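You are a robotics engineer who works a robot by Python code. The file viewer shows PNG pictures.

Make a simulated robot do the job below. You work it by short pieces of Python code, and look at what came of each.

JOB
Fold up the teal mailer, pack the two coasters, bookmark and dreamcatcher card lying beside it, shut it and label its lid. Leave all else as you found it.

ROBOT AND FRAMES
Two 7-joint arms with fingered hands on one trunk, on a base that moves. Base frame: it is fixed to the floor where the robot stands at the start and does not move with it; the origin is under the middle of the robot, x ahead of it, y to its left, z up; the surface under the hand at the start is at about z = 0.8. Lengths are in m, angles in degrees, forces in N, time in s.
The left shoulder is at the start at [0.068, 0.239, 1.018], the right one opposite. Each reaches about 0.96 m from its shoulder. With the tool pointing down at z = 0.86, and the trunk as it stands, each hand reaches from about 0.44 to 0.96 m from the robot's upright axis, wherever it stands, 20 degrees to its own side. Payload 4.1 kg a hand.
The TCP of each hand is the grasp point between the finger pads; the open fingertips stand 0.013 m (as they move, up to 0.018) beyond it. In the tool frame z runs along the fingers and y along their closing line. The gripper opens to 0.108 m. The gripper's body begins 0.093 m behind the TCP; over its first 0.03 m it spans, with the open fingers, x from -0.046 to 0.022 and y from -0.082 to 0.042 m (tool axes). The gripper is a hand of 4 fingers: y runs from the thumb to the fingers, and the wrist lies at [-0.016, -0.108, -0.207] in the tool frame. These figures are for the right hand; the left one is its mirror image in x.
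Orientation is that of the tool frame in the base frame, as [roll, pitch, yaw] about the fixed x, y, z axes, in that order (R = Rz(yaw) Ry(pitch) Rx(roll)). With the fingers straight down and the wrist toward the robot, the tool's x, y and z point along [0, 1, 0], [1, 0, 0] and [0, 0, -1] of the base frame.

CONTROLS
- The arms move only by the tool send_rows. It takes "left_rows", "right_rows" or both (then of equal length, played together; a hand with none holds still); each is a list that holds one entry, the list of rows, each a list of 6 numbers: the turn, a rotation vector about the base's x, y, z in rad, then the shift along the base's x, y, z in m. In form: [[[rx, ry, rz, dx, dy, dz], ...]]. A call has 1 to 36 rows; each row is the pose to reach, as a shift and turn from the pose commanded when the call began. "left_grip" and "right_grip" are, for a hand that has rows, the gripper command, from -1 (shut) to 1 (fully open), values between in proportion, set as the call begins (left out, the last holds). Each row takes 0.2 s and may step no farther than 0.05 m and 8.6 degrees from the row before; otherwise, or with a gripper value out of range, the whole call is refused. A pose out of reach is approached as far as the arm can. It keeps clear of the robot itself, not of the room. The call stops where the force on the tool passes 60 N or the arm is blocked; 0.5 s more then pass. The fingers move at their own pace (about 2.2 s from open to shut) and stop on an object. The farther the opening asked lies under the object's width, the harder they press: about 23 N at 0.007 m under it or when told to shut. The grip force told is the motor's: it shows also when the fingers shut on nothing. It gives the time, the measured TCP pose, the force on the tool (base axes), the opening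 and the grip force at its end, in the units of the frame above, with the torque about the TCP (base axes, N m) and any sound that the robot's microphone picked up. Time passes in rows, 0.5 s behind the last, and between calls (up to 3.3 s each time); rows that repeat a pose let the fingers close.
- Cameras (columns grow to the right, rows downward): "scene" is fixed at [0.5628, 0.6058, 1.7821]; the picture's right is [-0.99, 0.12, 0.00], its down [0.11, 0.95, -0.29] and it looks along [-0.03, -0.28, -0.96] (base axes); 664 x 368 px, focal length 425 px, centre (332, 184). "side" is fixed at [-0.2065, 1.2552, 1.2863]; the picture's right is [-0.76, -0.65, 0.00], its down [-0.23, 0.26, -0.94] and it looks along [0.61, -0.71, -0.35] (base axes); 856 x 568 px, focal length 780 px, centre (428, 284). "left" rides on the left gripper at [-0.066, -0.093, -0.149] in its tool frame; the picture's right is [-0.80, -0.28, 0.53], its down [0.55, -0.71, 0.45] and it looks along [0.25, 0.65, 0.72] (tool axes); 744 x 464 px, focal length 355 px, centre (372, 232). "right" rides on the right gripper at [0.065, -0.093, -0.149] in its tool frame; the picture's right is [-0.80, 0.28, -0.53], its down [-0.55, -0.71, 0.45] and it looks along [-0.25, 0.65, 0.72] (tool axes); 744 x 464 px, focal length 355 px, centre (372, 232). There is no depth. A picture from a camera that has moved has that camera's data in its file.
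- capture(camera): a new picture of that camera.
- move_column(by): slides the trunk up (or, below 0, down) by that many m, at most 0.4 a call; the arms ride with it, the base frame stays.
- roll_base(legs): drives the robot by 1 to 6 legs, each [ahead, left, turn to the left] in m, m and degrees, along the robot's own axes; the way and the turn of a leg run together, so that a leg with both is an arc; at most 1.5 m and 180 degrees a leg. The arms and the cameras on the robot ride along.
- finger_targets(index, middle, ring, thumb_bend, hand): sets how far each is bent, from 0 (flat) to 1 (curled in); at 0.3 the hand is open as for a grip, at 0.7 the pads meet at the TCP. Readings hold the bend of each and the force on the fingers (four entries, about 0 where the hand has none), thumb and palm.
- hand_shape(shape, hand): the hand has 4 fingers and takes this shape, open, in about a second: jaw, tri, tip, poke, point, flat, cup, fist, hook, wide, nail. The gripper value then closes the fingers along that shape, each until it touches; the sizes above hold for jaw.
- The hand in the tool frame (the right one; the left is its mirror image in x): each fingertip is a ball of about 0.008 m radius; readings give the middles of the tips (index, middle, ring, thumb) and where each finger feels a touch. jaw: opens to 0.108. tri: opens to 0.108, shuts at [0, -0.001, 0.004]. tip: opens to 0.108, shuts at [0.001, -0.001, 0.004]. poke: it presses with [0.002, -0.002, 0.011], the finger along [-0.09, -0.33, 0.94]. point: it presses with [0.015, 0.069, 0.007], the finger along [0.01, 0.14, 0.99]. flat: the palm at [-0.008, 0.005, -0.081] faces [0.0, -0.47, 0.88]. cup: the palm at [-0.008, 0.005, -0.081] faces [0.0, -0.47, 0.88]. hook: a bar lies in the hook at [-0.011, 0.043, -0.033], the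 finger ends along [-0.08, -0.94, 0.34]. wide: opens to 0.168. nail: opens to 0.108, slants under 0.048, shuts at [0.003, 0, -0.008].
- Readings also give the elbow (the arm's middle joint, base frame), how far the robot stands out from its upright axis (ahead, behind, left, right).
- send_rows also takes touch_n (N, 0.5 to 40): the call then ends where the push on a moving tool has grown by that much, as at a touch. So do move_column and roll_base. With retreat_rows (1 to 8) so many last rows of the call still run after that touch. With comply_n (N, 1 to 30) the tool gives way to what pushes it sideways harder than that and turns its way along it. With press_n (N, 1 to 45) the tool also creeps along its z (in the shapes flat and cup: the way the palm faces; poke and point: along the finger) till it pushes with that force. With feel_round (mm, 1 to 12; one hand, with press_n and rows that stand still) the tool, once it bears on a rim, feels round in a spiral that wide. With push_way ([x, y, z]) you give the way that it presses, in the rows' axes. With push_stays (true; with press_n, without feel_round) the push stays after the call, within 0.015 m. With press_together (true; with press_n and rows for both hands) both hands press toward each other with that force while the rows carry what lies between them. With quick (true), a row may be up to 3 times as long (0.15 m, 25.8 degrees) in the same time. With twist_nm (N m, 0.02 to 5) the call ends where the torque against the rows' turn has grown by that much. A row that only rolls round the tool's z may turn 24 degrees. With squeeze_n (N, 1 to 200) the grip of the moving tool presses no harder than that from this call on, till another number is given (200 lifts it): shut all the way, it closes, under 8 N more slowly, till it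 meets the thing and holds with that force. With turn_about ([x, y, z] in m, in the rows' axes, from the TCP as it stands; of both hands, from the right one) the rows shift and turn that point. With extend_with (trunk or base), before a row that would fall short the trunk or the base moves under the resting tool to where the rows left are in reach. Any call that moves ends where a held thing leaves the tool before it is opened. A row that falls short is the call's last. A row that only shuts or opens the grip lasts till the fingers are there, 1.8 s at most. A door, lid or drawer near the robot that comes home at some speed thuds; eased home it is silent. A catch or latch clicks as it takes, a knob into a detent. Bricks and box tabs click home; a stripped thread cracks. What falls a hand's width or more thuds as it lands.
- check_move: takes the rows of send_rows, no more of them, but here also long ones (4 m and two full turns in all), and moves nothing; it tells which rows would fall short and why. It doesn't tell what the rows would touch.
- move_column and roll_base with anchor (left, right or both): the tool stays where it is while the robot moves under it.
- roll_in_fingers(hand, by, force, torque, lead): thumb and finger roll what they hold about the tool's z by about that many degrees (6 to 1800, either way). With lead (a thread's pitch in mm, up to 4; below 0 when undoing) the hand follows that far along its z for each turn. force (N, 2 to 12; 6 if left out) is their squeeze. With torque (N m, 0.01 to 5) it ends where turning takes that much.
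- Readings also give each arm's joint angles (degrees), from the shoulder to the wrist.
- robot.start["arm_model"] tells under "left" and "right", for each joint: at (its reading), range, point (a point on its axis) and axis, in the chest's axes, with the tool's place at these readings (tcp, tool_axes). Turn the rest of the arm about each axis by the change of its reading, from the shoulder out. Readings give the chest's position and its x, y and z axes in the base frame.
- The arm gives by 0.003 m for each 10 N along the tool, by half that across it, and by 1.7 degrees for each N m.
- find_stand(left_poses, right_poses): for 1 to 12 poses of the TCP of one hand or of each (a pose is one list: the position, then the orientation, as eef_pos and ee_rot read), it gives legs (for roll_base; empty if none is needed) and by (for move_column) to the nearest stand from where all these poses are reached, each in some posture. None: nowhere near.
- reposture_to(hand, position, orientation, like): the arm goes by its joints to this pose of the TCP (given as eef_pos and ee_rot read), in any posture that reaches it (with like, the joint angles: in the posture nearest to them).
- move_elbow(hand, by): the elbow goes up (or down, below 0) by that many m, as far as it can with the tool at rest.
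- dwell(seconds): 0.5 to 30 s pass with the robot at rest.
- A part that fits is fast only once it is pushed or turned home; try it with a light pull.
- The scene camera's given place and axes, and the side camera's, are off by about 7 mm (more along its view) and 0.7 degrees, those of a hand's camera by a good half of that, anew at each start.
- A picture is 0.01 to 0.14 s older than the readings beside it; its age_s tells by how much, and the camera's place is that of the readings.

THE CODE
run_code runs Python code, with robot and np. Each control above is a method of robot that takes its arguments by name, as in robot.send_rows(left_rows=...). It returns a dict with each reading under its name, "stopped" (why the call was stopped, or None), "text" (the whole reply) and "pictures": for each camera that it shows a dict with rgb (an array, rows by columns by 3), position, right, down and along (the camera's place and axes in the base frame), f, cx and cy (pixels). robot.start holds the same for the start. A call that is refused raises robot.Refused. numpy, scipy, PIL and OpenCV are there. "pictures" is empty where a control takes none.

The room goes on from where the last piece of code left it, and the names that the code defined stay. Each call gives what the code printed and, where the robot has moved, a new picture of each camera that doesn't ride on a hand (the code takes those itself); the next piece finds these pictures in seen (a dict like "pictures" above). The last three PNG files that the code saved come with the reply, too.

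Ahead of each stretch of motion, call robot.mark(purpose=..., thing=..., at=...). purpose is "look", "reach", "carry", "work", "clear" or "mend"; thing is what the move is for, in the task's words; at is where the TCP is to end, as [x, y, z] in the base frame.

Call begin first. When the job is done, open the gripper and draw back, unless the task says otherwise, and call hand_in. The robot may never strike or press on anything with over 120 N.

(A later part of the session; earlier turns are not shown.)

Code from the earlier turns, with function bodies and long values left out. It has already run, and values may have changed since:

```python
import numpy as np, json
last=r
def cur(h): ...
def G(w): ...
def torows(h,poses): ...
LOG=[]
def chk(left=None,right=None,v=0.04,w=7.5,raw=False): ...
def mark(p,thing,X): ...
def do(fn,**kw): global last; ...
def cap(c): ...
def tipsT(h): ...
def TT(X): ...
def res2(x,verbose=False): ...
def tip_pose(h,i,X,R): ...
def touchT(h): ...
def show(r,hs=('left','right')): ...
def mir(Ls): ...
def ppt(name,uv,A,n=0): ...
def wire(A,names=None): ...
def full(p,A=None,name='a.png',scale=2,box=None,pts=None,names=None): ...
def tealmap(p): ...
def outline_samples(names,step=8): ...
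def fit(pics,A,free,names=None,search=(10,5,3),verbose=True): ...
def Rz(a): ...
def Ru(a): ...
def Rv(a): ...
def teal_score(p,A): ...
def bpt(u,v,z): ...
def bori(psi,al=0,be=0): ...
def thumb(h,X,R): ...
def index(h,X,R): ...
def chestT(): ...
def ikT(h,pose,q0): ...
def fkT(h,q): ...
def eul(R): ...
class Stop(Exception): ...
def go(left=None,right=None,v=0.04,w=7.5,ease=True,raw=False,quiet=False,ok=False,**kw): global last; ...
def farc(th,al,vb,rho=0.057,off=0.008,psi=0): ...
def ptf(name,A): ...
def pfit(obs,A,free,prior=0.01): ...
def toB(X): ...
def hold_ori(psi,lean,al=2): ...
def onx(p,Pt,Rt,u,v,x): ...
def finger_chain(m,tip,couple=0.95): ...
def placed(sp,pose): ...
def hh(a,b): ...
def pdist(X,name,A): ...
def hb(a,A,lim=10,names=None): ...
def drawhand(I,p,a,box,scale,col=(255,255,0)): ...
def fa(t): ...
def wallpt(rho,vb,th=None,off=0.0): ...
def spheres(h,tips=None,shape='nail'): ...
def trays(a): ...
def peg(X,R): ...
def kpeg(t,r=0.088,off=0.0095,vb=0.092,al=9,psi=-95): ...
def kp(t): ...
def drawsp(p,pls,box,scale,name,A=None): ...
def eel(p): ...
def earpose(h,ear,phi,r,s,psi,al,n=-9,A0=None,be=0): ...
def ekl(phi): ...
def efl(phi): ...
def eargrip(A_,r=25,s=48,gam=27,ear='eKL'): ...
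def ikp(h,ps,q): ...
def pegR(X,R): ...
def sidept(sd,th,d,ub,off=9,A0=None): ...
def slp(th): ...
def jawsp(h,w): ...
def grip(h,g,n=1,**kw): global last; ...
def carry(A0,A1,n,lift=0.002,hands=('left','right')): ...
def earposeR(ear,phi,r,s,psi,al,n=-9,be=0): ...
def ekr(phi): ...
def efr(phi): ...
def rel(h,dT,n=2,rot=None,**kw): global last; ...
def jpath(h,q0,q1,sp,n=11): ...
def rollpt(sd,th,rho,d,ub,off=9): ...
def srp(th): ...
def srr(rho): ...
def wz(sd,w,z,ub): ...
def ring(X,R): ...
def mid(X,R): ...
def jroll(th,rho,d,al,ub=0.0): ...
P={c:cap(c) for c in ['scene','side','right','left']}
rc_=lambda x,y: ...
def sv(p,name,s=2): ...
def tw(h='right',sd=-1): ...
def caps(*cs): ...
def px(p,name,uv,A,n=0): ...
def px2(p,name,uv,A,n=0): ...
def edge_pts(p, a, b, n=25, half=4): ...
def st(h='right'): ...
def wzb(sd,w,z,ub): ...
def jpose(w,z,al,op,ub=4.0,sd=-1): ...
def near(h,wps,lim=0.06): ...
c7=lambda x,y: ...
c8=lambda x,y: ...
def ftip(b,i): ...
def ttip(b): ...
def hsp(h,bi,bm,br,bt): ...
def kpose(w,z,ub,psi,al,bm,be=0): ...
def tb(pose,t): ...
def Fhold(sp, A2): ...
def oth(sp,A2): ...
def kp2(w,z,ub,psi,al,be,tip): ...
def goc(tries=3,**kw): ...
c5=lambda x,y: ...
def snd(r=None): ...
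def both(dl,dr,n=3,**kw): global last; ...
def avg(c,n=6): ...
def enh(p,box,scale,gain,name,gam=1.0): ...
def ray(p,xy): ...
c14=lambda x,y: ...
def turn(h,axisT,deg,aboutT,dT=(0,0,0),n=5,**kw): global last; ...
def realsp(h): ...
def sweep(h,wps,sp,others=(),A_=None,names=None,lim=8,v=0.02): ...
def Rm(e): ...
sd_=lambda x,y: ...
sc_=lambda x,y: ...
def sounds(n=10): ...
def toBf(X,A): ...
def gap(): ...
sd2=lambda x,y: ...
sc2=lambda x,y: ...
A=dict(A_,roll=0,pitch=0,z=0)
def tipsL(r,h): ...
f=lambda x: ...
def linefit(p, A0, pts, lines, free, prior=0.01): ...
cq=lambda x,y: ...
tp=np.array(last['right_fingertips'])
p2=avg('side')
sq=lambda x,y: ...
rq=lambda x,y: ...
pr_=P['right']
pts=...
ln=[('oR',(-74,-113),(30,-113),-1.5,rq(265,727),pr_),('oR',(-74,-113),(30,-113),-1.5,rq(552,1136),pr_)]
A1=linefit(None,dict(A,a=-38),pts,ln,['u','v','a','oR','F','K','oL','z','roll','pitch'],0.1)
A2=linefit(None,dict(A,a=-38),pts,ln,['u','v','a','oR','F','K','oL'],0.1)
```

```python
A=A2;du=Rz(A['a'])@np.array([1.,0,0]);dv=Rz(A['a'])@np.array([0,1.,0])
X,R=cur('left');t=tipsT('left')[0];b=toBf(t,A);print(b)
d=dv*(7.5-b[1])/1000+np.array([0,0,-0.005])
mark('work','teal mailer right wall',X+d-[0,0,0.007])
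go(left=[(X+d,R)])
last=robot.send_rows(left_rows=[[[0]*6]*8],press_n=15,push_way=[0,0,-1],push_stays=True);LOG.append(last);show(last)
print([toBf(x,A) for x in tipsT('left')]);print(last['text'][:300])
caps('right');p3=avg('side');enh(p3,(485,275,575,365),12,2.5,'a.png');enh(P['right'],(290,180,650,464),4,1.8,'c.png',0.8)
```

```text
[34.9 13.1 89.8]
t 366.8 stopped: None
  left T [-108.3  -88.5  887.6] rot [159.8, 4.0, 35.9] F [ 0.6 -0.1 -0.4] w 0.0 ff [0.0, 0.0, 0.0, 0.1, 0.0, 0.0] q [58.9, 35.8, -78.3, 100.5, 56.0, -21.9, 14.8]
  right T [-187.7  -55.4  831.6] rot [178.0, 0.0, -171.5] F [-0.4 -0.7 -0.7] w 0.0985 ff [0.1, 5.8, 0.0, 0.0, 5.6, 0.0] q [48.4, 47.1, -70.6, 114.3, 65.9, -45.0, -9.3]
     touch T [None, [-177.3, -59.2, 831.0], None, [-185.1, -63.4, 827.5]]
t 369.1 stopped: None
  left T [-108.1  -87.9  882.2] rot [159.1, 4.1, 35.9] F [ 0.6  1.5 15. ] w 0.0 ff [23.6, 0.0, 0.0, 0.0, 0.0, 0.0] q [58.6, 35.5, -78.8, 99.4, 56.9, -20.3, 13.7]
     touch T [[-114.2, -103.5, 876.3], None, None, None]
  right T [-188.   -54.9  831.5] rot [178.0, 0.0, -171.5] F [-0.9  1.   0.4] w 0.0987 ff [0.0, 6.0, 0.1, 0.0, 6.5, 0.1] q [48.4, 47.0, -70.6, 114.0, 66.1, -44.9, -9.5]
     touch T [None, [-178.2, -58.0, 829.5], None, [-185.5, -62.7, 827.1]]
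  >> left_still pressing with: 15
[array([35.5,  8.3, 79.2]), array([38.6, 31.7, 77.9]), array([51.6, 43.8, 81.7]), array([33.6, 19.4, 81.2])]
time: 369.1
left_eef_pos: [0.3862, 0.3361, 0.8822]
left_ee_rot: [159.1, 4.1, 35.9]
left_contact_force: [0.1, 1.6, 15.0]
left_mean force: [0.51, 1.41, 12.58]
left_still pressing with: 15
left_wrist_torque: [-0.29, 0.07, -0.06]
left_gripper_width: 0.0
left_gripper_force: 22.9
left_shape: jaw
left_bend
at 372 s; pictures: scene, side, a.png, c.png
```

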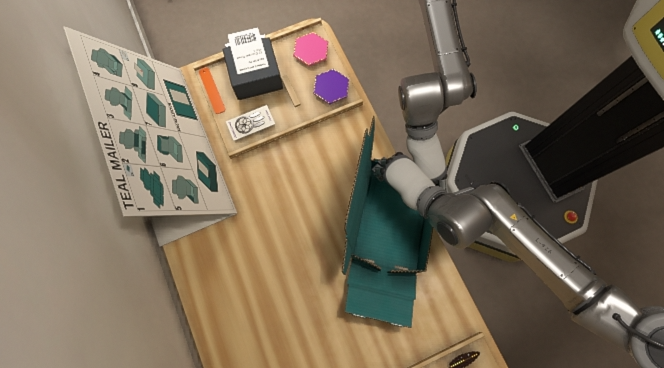

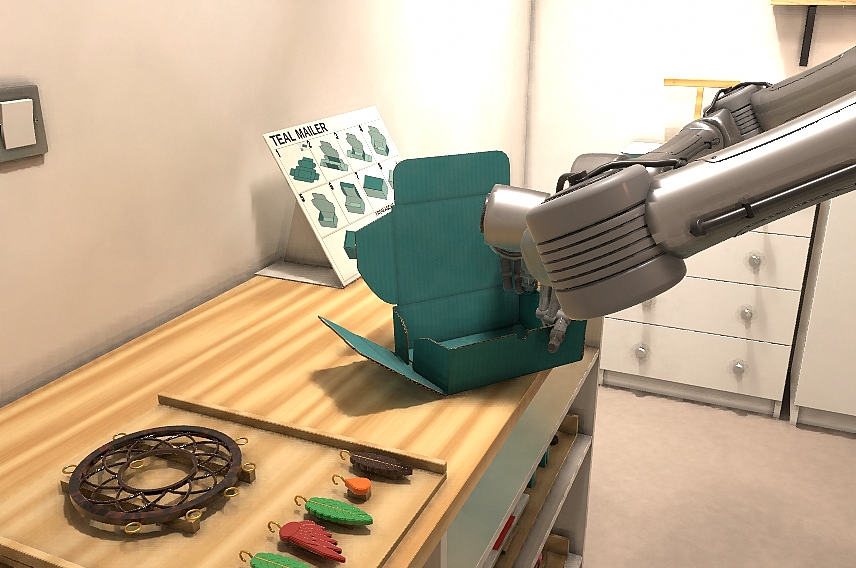

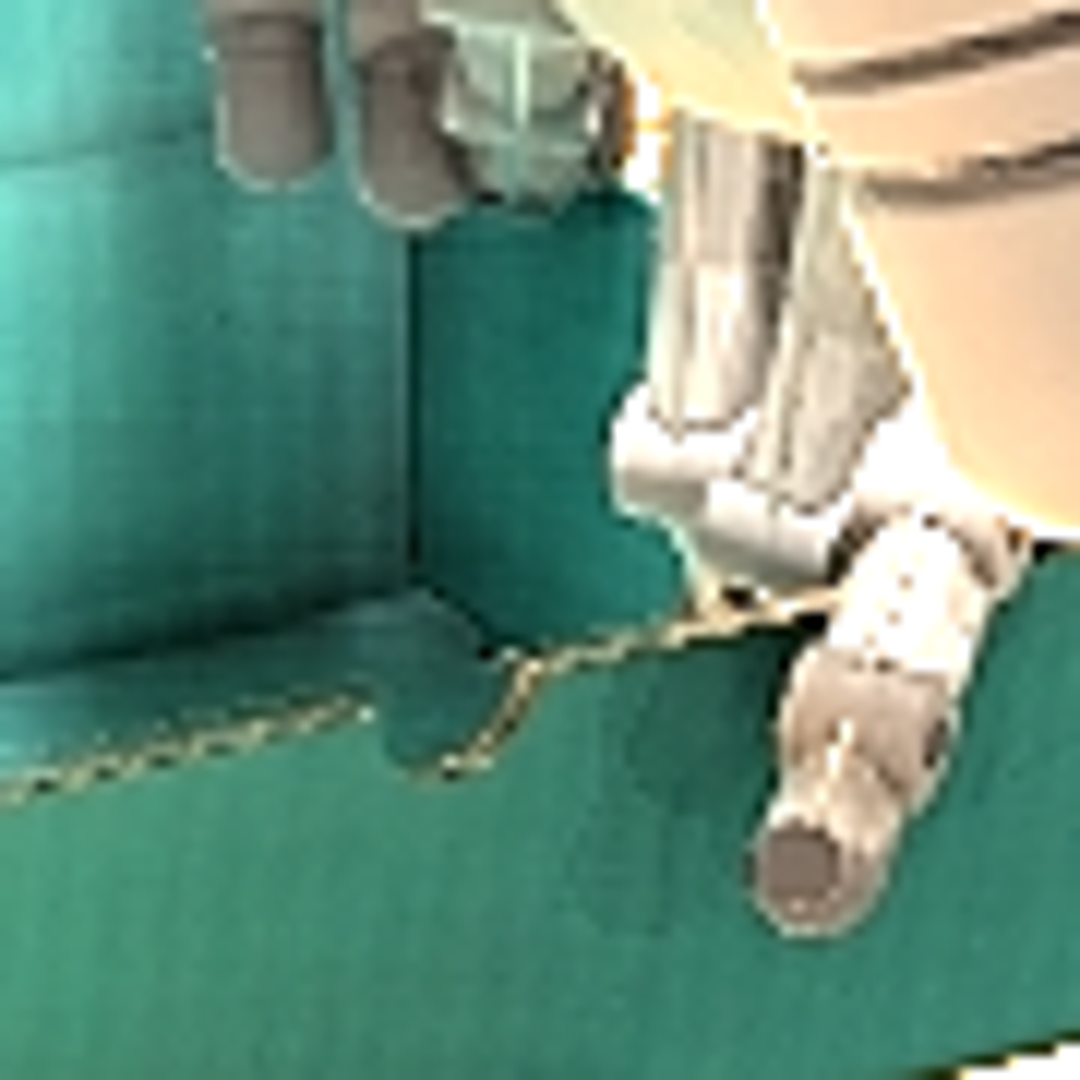

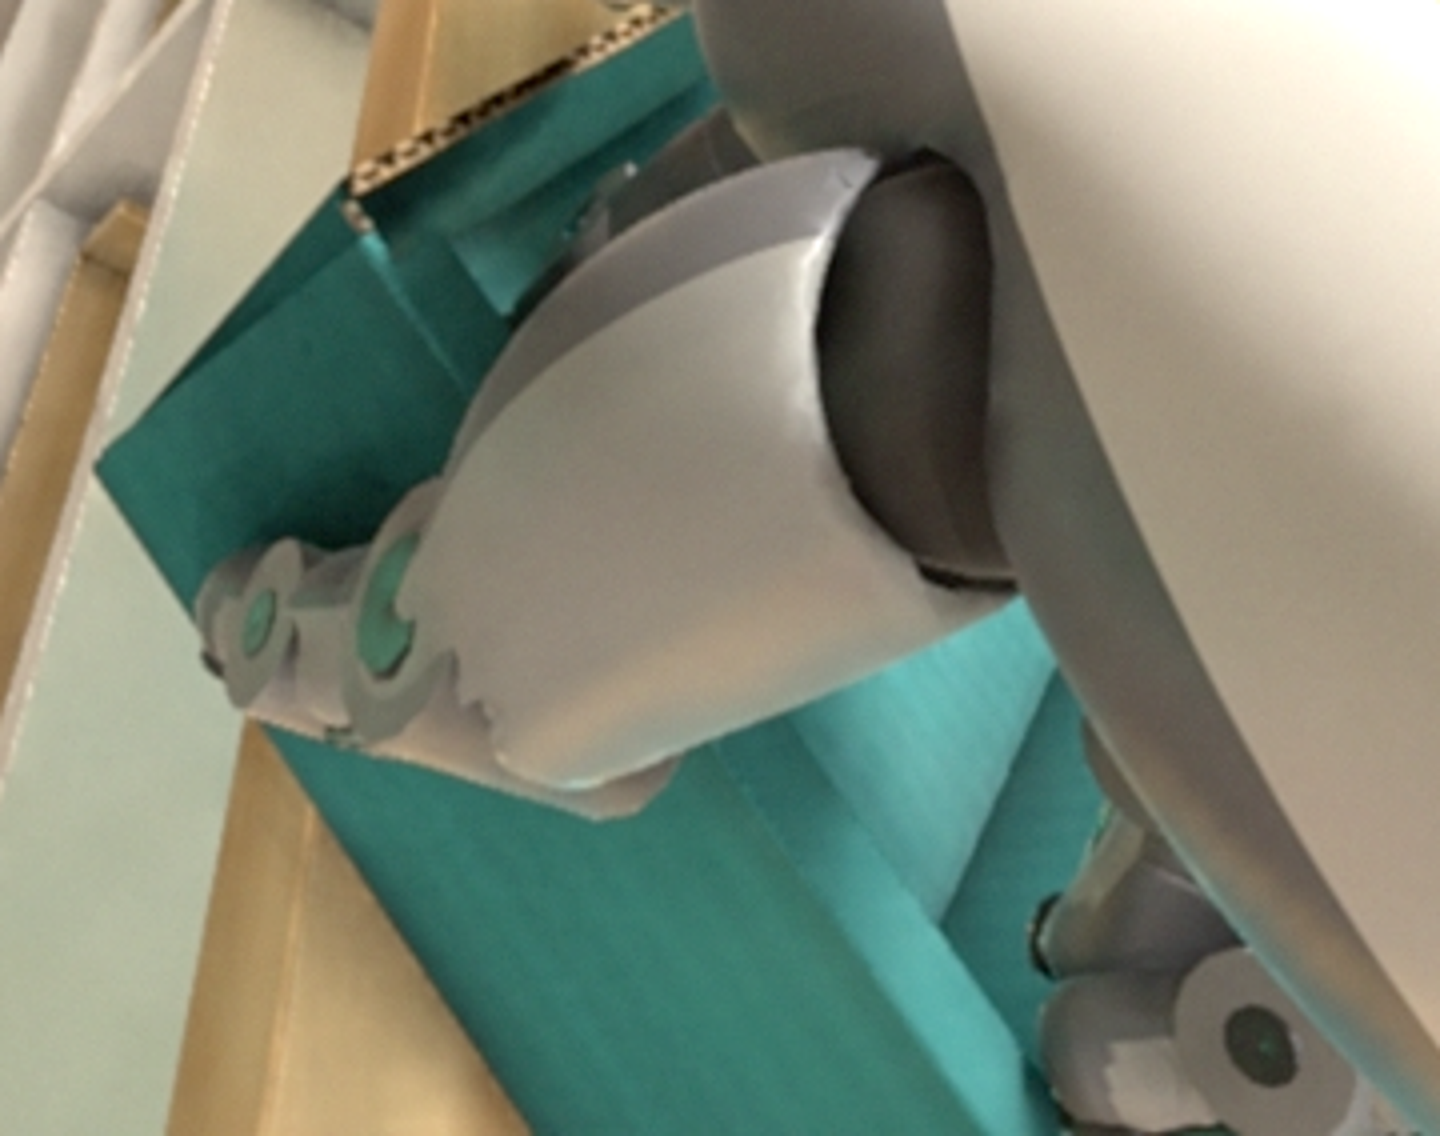

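```python
do('finger_targets',hand='right',middle=0.675,ring=0.69,thumb_bend=0.655)
print(last['right_bend'],[toBf(x,A) for x in tipsT('right')]);print([toBf(x,A) for x in tipsT('left')]);print(last['text'][:100])
caps('right');p3=avg('side');enh(p3,(485,275,575,365),12,2.5,'a.png');enh(P['right'],(290,180,650,464),4,1.8,'c.png',0.8)
```

```text
t 375.1 stopped: None
  left T [-107.7  -90.6  882.6] rot [159.1, 4.2, 35.9] F [ 0.   2.1 14.1] w 0.0 ff [0.0, 0.0, 0.0, 0.0, 0.1, 0.1] q [58.7, 35.5, -78.8, 99.3, 57.0, -20.3, 13.6]
  right T [-187.6  -54.9  831.9] rot [178.0, 0.1, -171.5] F [-0.1 -0.6  0.2] w 0.1027 ff [0.0, 0.0, 0.0, 0.0, 0.3, 0.0] q [48.4, 47.1, -70.6, 114.1, 66.1, -44.9, -9.4]
     touch T [None, None, None, [-185.7, -64.3, 828.2]]
  >> left_still pressing with: 15
[0.04, 0.67, 0.69, 0.65] [array([-106.6,   85.4,   54.2]), array([-46.9,  18.6,  27.3]), array([-29.7,  25.7,  30.6]), array([-43.3,  -9.9,  27.5])]
[array([36.6,  4.7, 80.2]), array([39.3, 30.4, 78.7]), array([53.6, 41.9, 82.1]), array([38.3, 14.3, 85.3])]
time: 375.1
left_eef_pos: [0.3874, 0.3337, 0.8826]
left_ee_rot: [159.1, 4.2, 35.9]
left_contact_forc
at 378 s; pictures: scene, side, a.png, c.png
```

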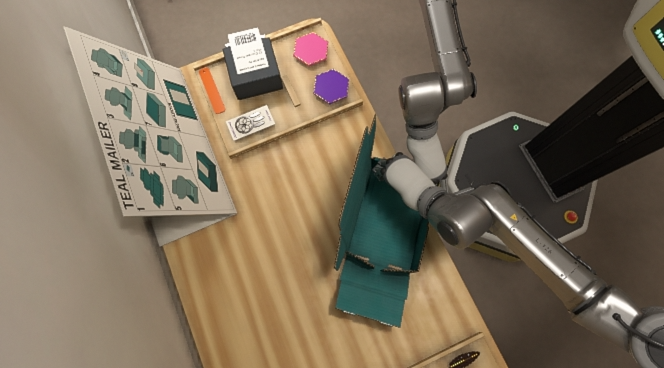

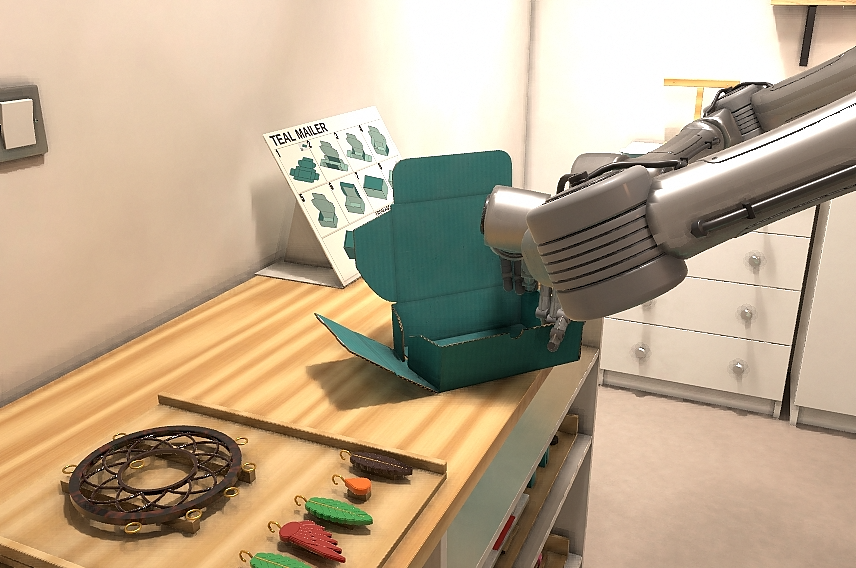

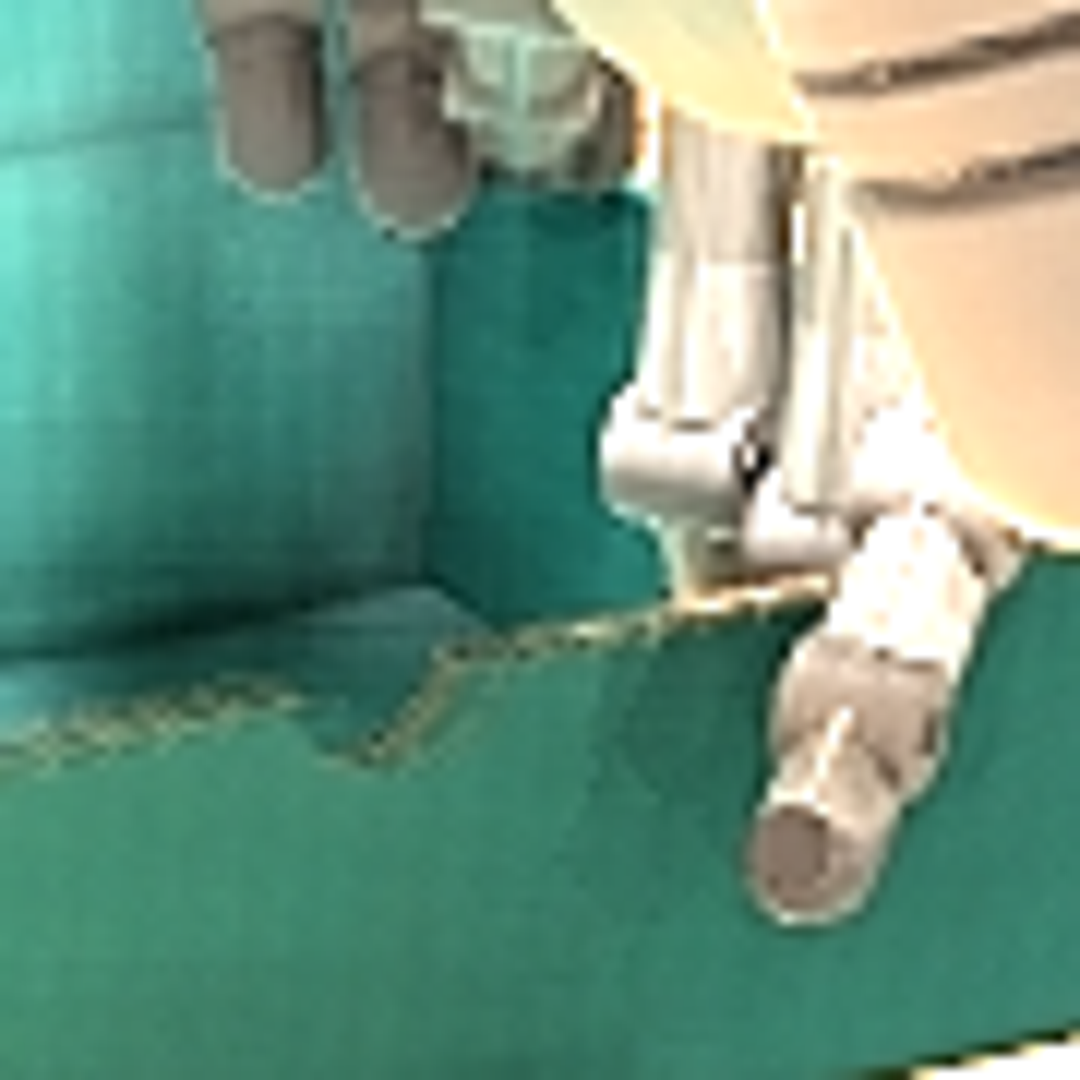

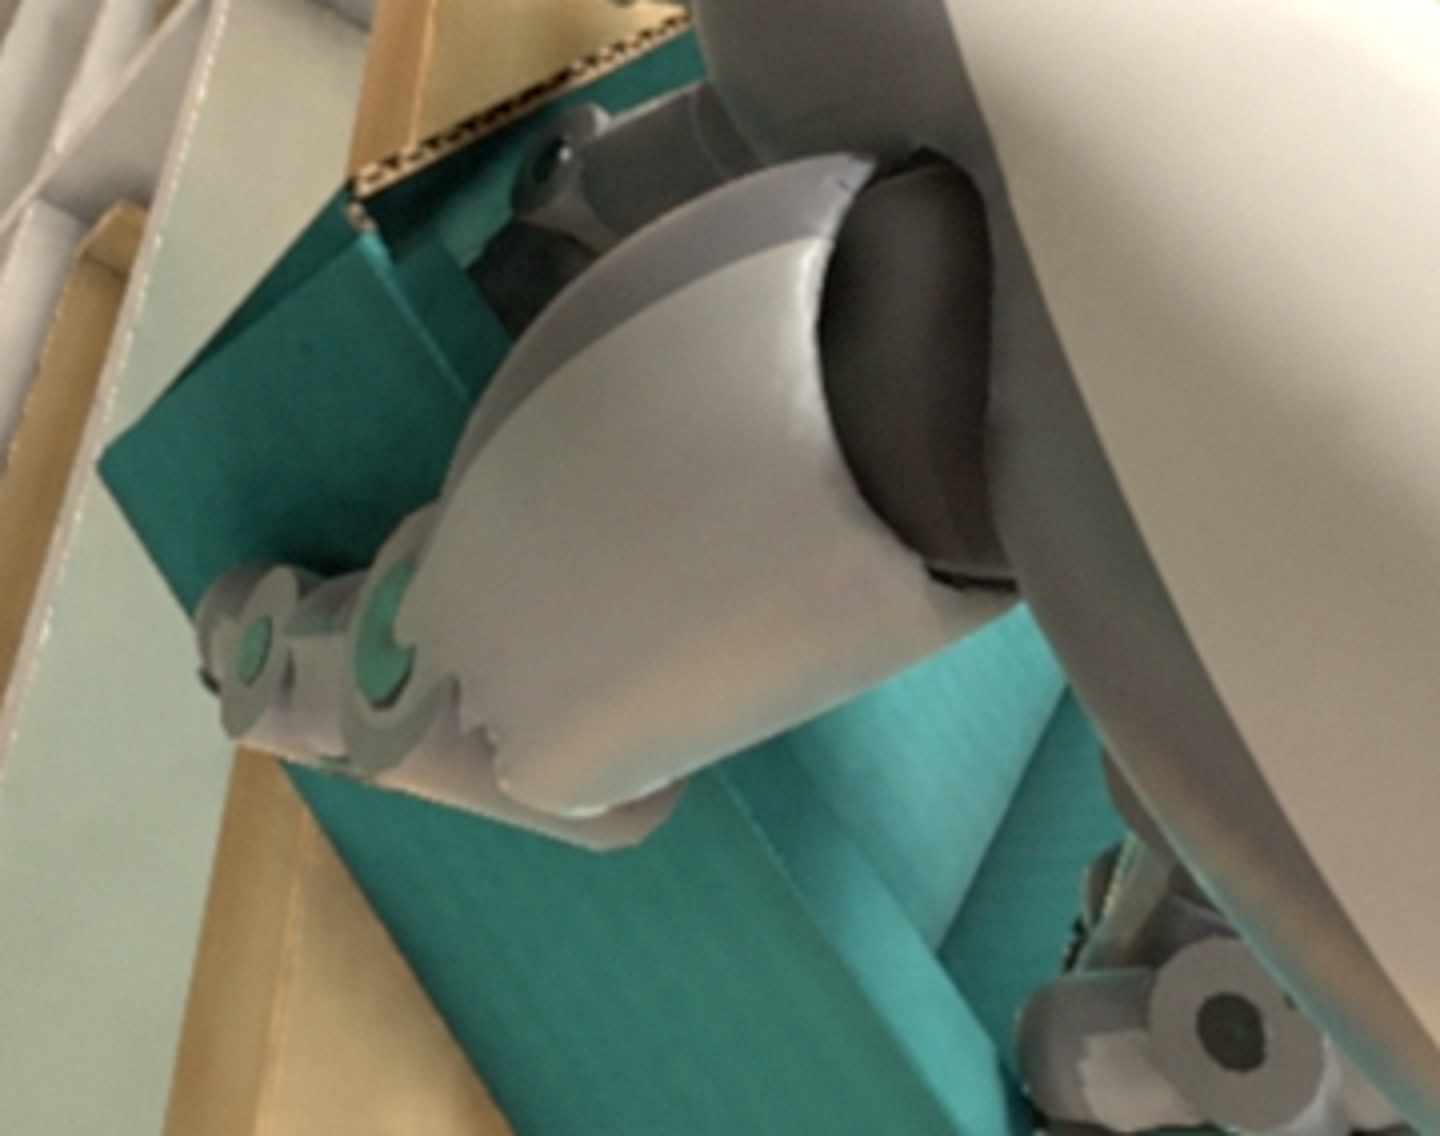

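```python
caps('right','scene');p3=avg('side',4)
full(p3,None,'b.png',4,box=(300,140,620,420));enh(P['right'],(290,180,650,464),4,1.8,'c.png',0.8);full(P['scene'],None,'a.png',5,box=(310,100,470,340))
```

```text
at 382 s; pictures: b.png, c.png, a.png
```

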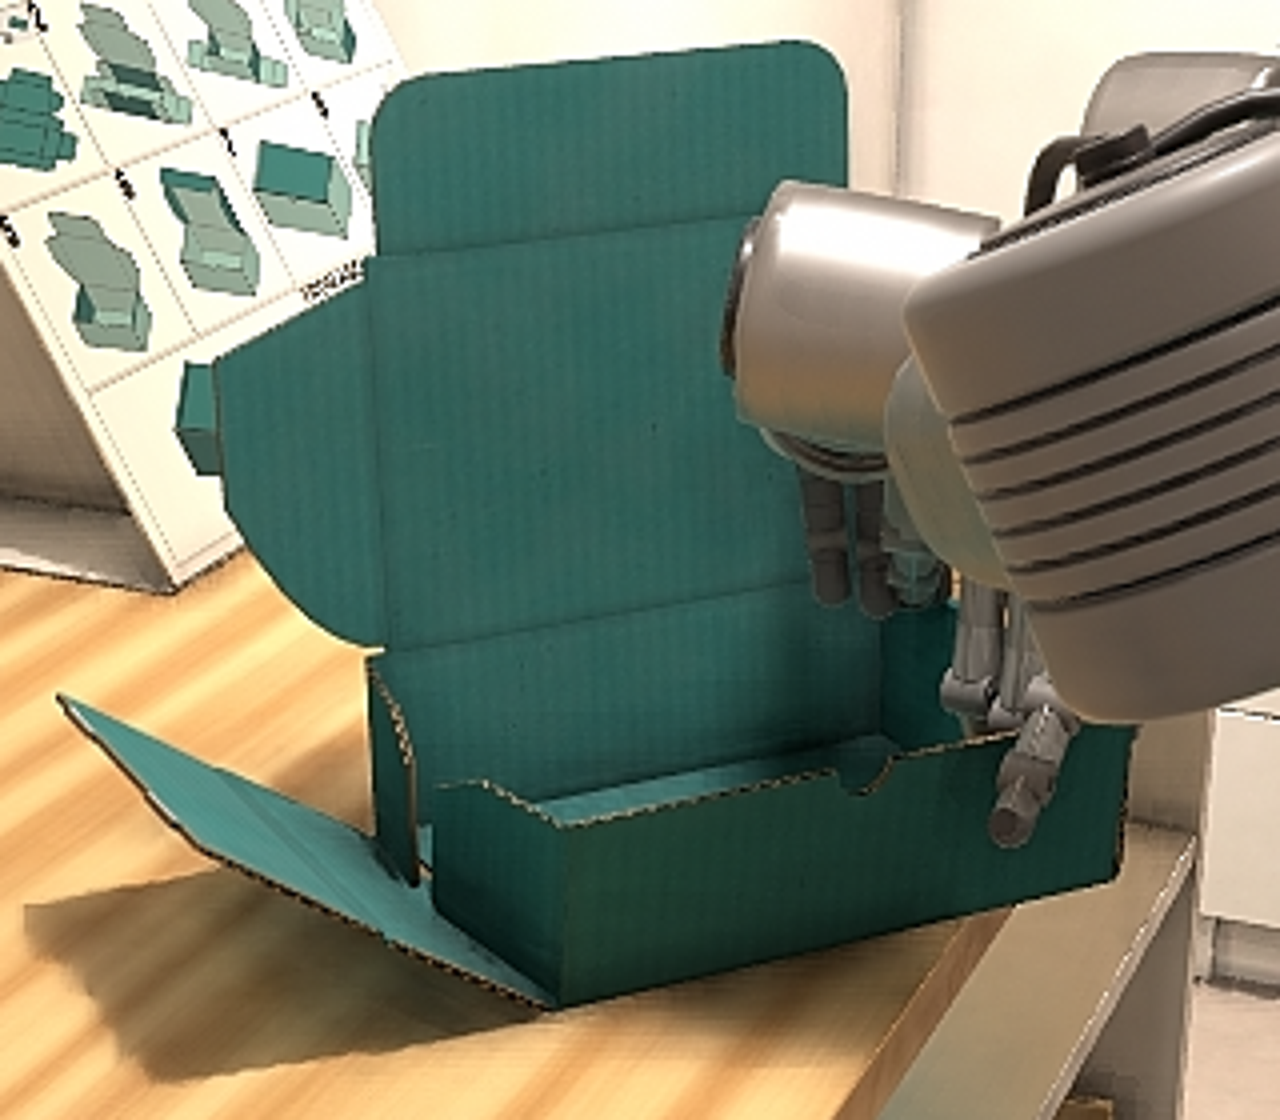

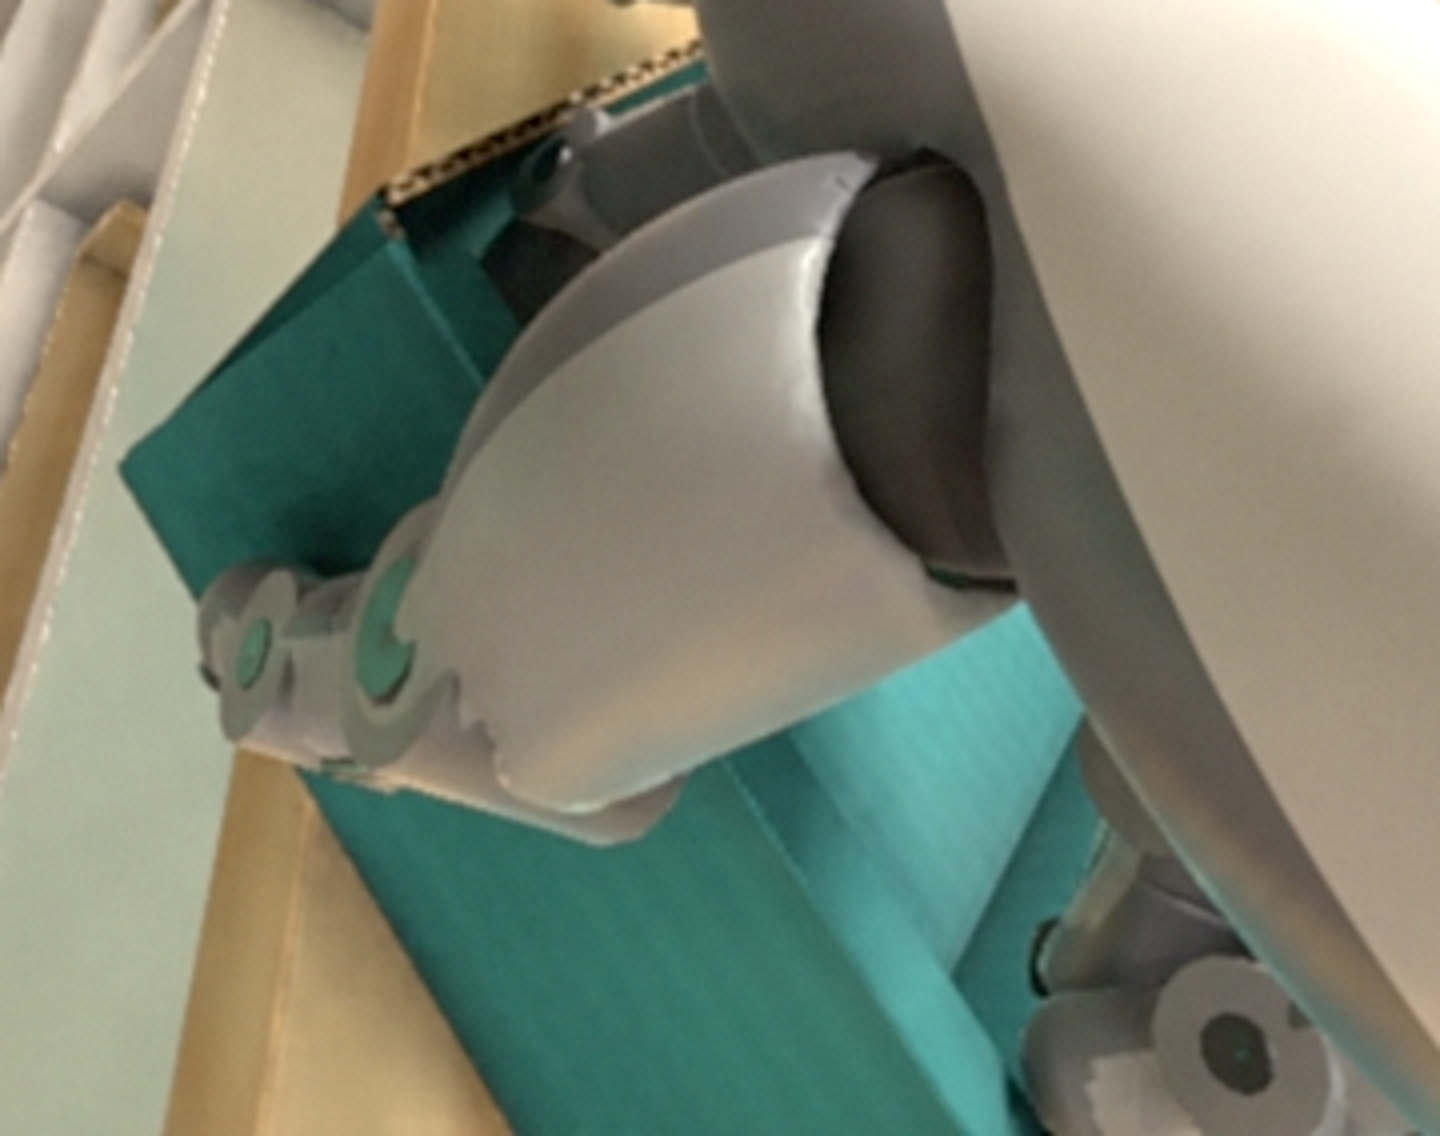

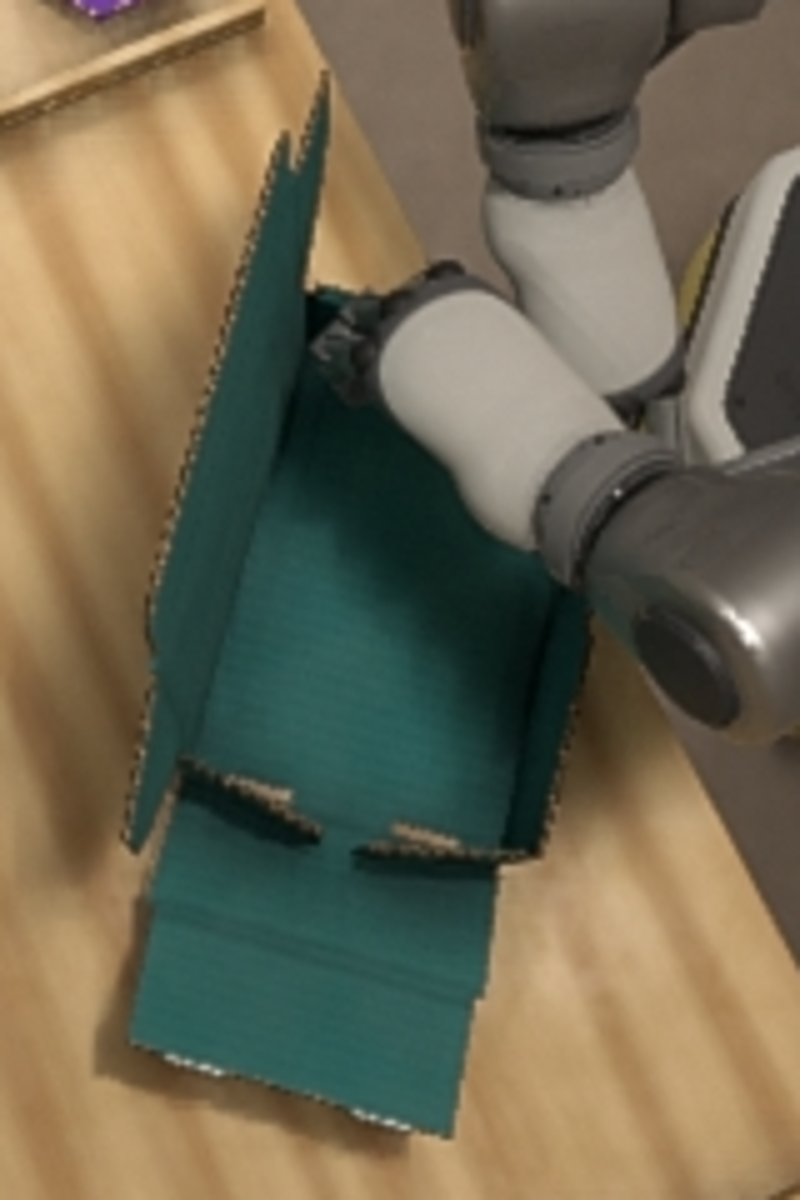

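```python
X,R=cur('left')
mark('clear','teal mailer right wall',X+[0,0,0.012])
rel('left',(0,0,0.020),n=3)
print(last['right_bend'])
caps('right','scene');p3=avg('side',4)
full(p3,None,'b.png',4,box=(300,140,620,420));enh(P['right'],(290,180,650,464),4,1.8,'c.png',0.8);enh(p3,(485,275,575,365),12,2.5,'a.png')
```

```text
t 383.0 stopped: None
  left T [-108.5  -89.3  893.3] rot [159.8, 4.0, 35.9] F [-0.2 -0.1  0.3] w 0.0 ff [0.0, 0.0, 0.0, 0.1, 0.0, 0.1] q [59.1, 35.9, -78.0, 100.9, 56.0, -22.4, 15.1]
  right T [-187.3  -55.3  831.9] rot [178.0, 0.1, -171.5] F [ 0.4 -0.2  0.8] w 0.1021 ff [0.0, 0.0, 0.0, 0.0, 0.0, 0.0] q [48.4, 47.1, -70.6, 114.3, 65.9, -44.9, -9.2]
[0.04, 0.67, 0.69, 0.65]
at 385 s; pictures: scene, side, b.png, c.png, a.png
```

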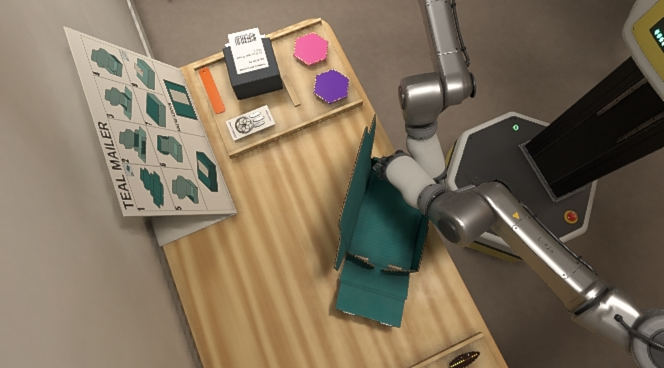

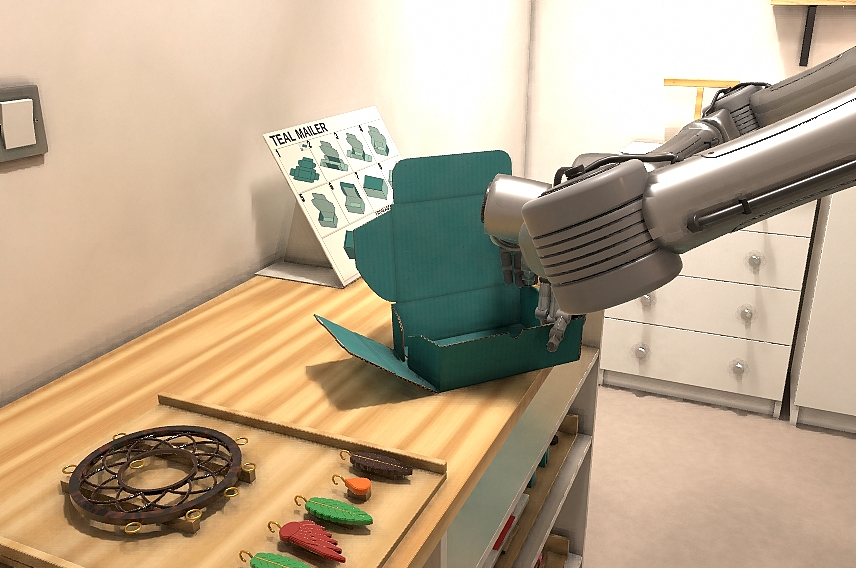

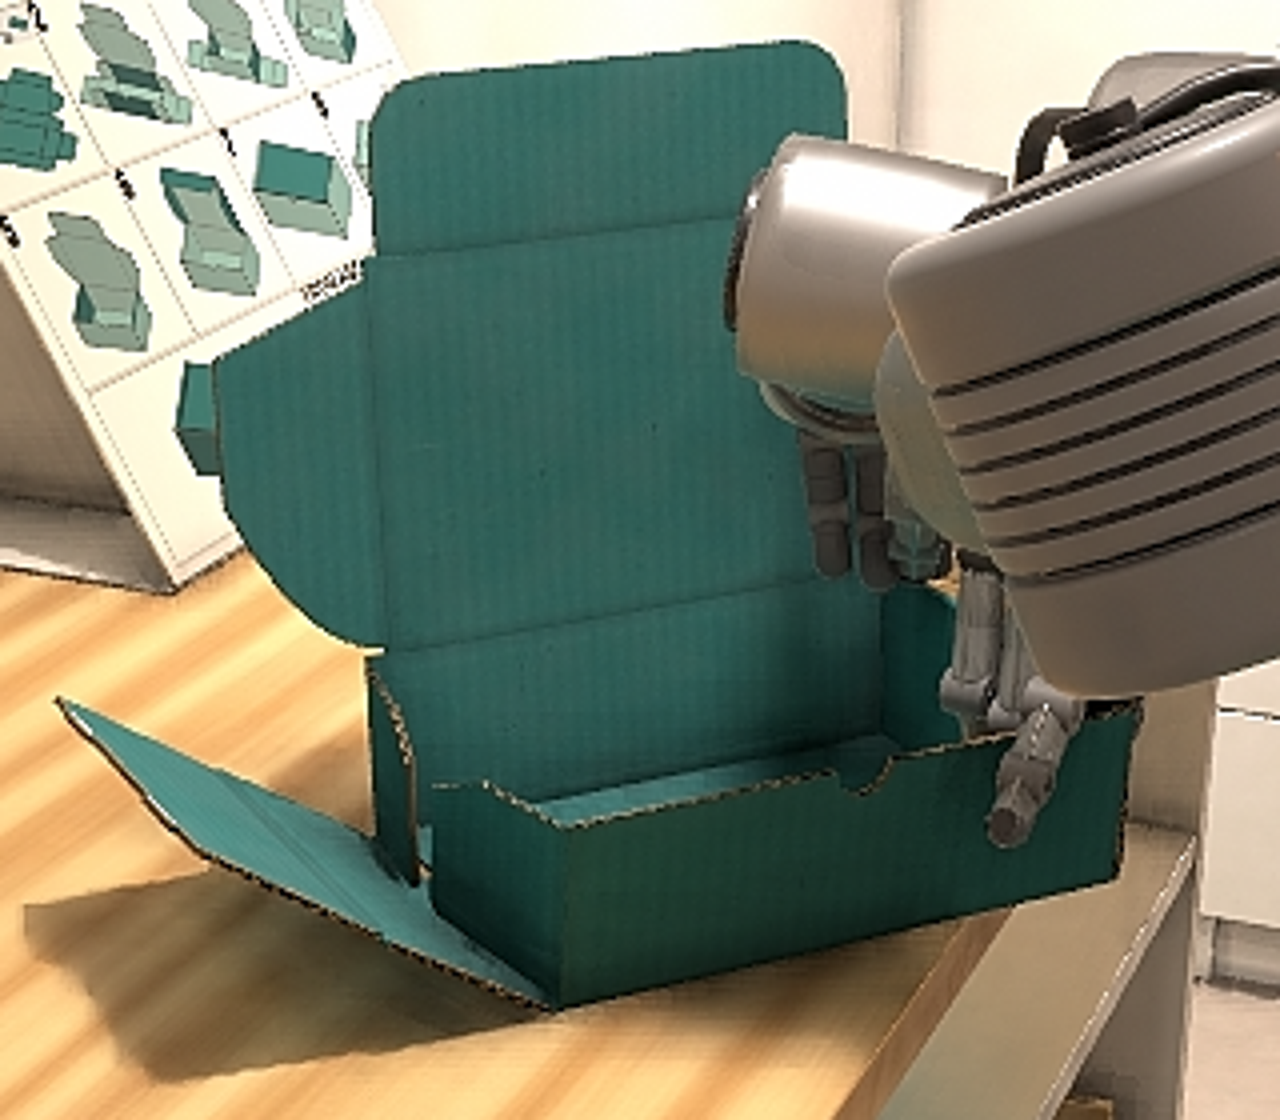

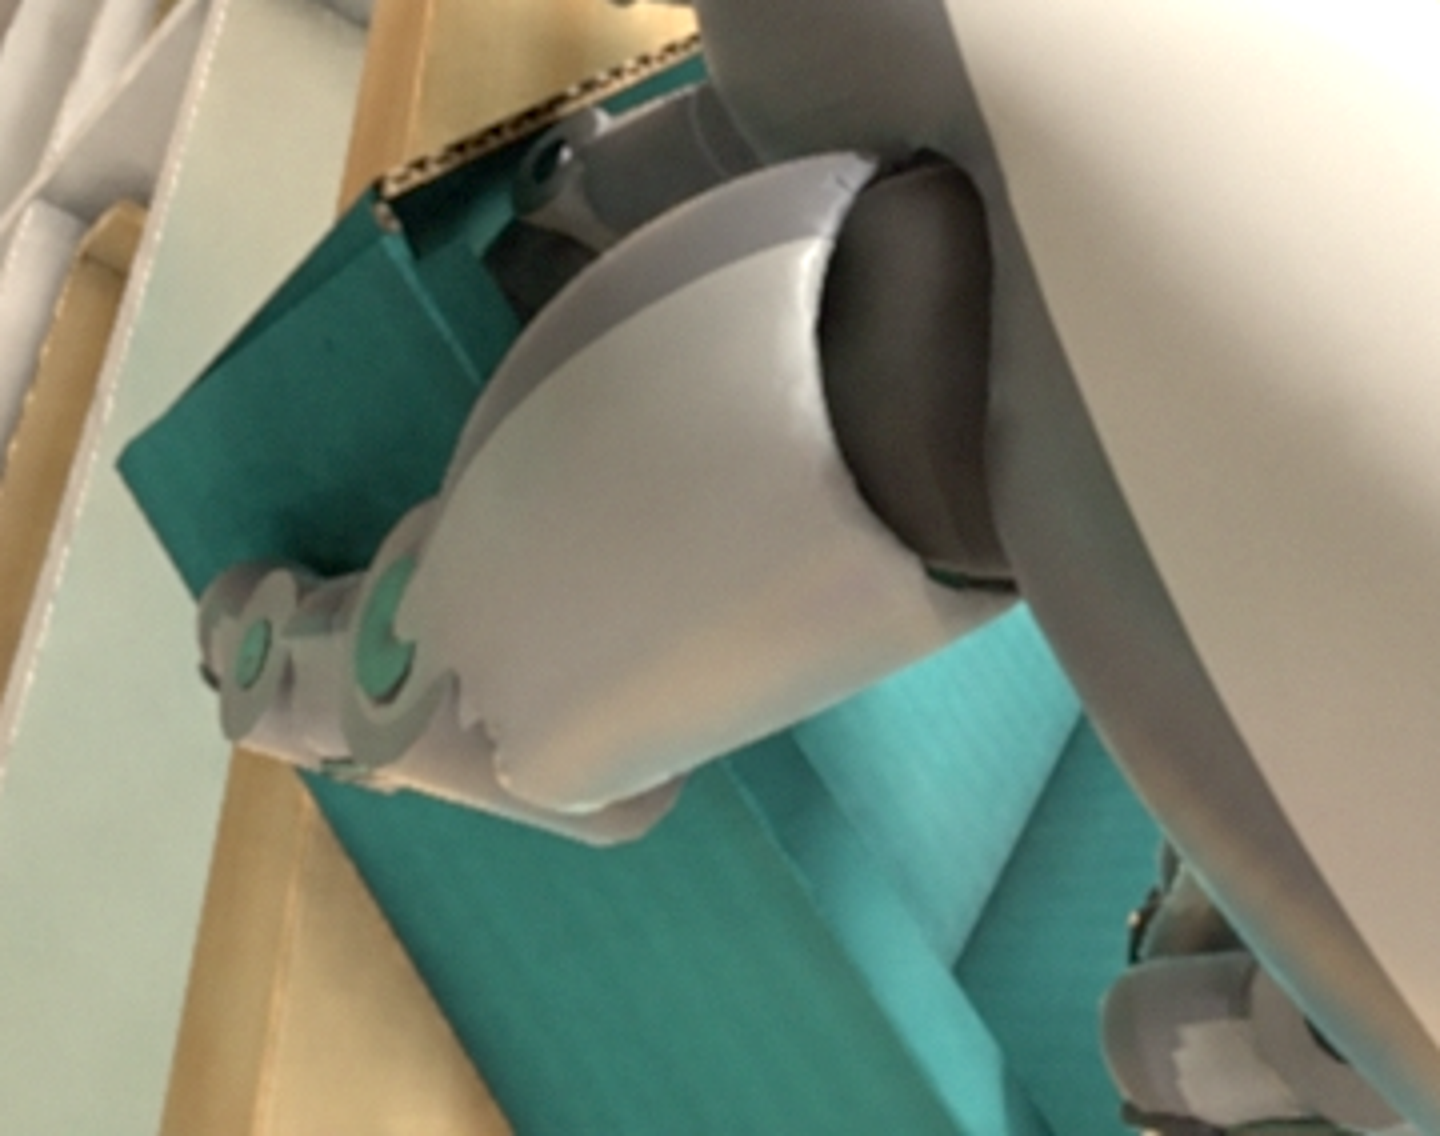

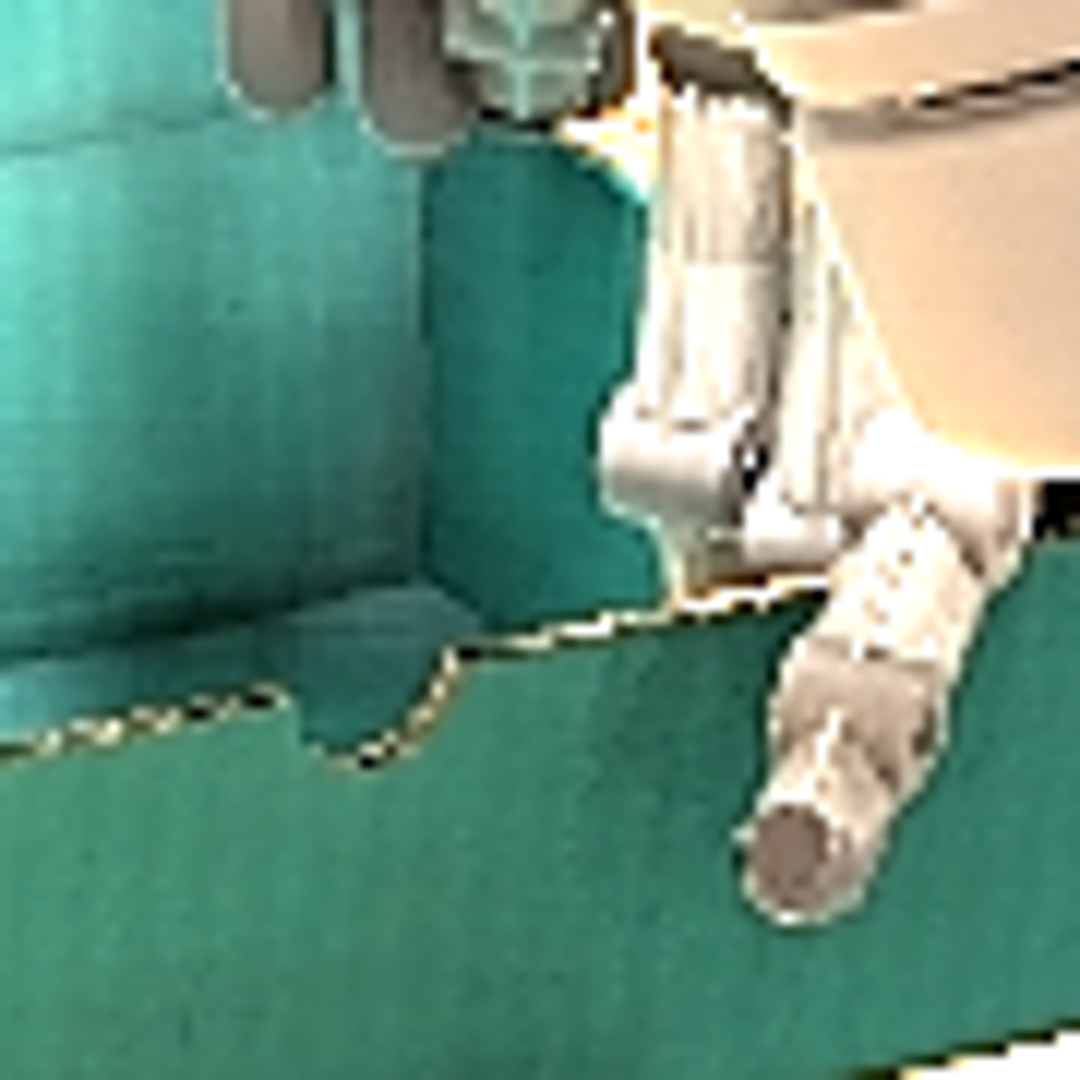

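```python
pr_=P['right'];p2=p3
pts=[('F',(-74,110.5),-1.5,sq(556,1010),p2),('F',(-142.5,110.5),0,sq(563,826),p2),('F',(-142.5,-110.5),0,sq(1140,703),p2),('oR',(-74,-113),-1.5,sq(1118,878),p2),('K',(142.5,110.5),0,sq(368,658),p2),('dL',(259,162),0,sq(215,360),p2),('iL',(67.5,256.5),0,sq(58,698),p2),('iL',(-67.5,256.5),0,sq(196,850),p2),
 ('oR',(-74,-113),-1.5,rq(117,465),pr_),('F',(-142.5,-110.5),0,rq(382,186),pr_),('oR',(-74,-183),-1.5,rq(386,248),pr_)]
ln=[('oR',(-74,-113),(30,-113),-1.5,rq(297,770),pr_),('oR',(-74,-113),(30,-113),-1.5,rq(515,1136),pr_)]
A=linefit(None,dict(A,a=-43),pts,ln,['u','v','a','oR','F','K','oL'],0.1);A.update(tR=90,iR=90)
print([toBf(x,A) for x in tipsT('right')],[toBf(x,A) for x in tipsT('left')])
am=robot.start['arm_model'];print([j['range'] for j in am['left']['joints']] if 'joints' in am['left'] else am['left'])
```

```text
{'u': np.float64(-75.0), 'v': np.float64(-4.4), 'a': np.float64(-40.5), 'oR': np.float64(88.2), 'F': np.float64(84.3), 'K': np.float64(85.8), 'oL': np.float64(33.9)} res [ 0.8  0.2  1.1 -0.  -0.8  1.5  0.9 -0.  -0.3  0.3 -0.1  0.2 -1.7 -0.4
 -1.4 -0.7 -0.2 -0.9 -0.5  0.6  0.2  0.3 -0.3  0.2]
[array([-115. ,   78.3,   54.2]), array([-50. ,  16.6,  27.5]), array([-33.4,  25.1,  30.6]), array([-44. , -11.4,  27.5])] [array([29.7, 11.6, 91. ]), array([32.2, 36.5, 89.9]), array([46.3, 48.7, 92.8]), array([32.5, 20.7, 94.9])]
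{'at': [-5.8, 78.76, 40.28, 130.69, 82.71, -92.59, 31.69], 'range': [[-66.0, 170.0], [-23.0, 147.0], [-147.0, 147.0], [2.0, 144.0], [-164.0, 164.0], [-115.0, 115.0], [-172.0, 172.0]], 'point': [[0.0666, 0.1633, 0.0009], [0.0644, 0.2369, 0.0012], [0.0589, 0.3495, -0.0207], [0.0719, 0.617, -0.0541], [0.156, 0.5878, 0.0109], [0.3289, 0.525, 0.1552], [0.3622, 0.5251, 0.1115]], 'axis': [[0.001, -0.9547, -0.2977], [0.9952, 0.0301, -0.0931], [0.0475, -0.9805, 0.1905], [0.5781, -0.1285, -0.8058], [-0.6486, 0.5268, -0.5494], [-0.4177, -0.8497, -0.3217], [-0.6063, -0.0029, 0.7952]], 'slides': [False, False, False, False, False, False, False], 'tcp': [0.4383, 0.5095, -0.0512], 'tool_axes': [[0.0, 1.0, 0.0037], [1.0, 0.0, 0.0057], [0.0057, 0.0037, -1.0]]}
at 385 s; pictures: none, as the robot has not moved
```

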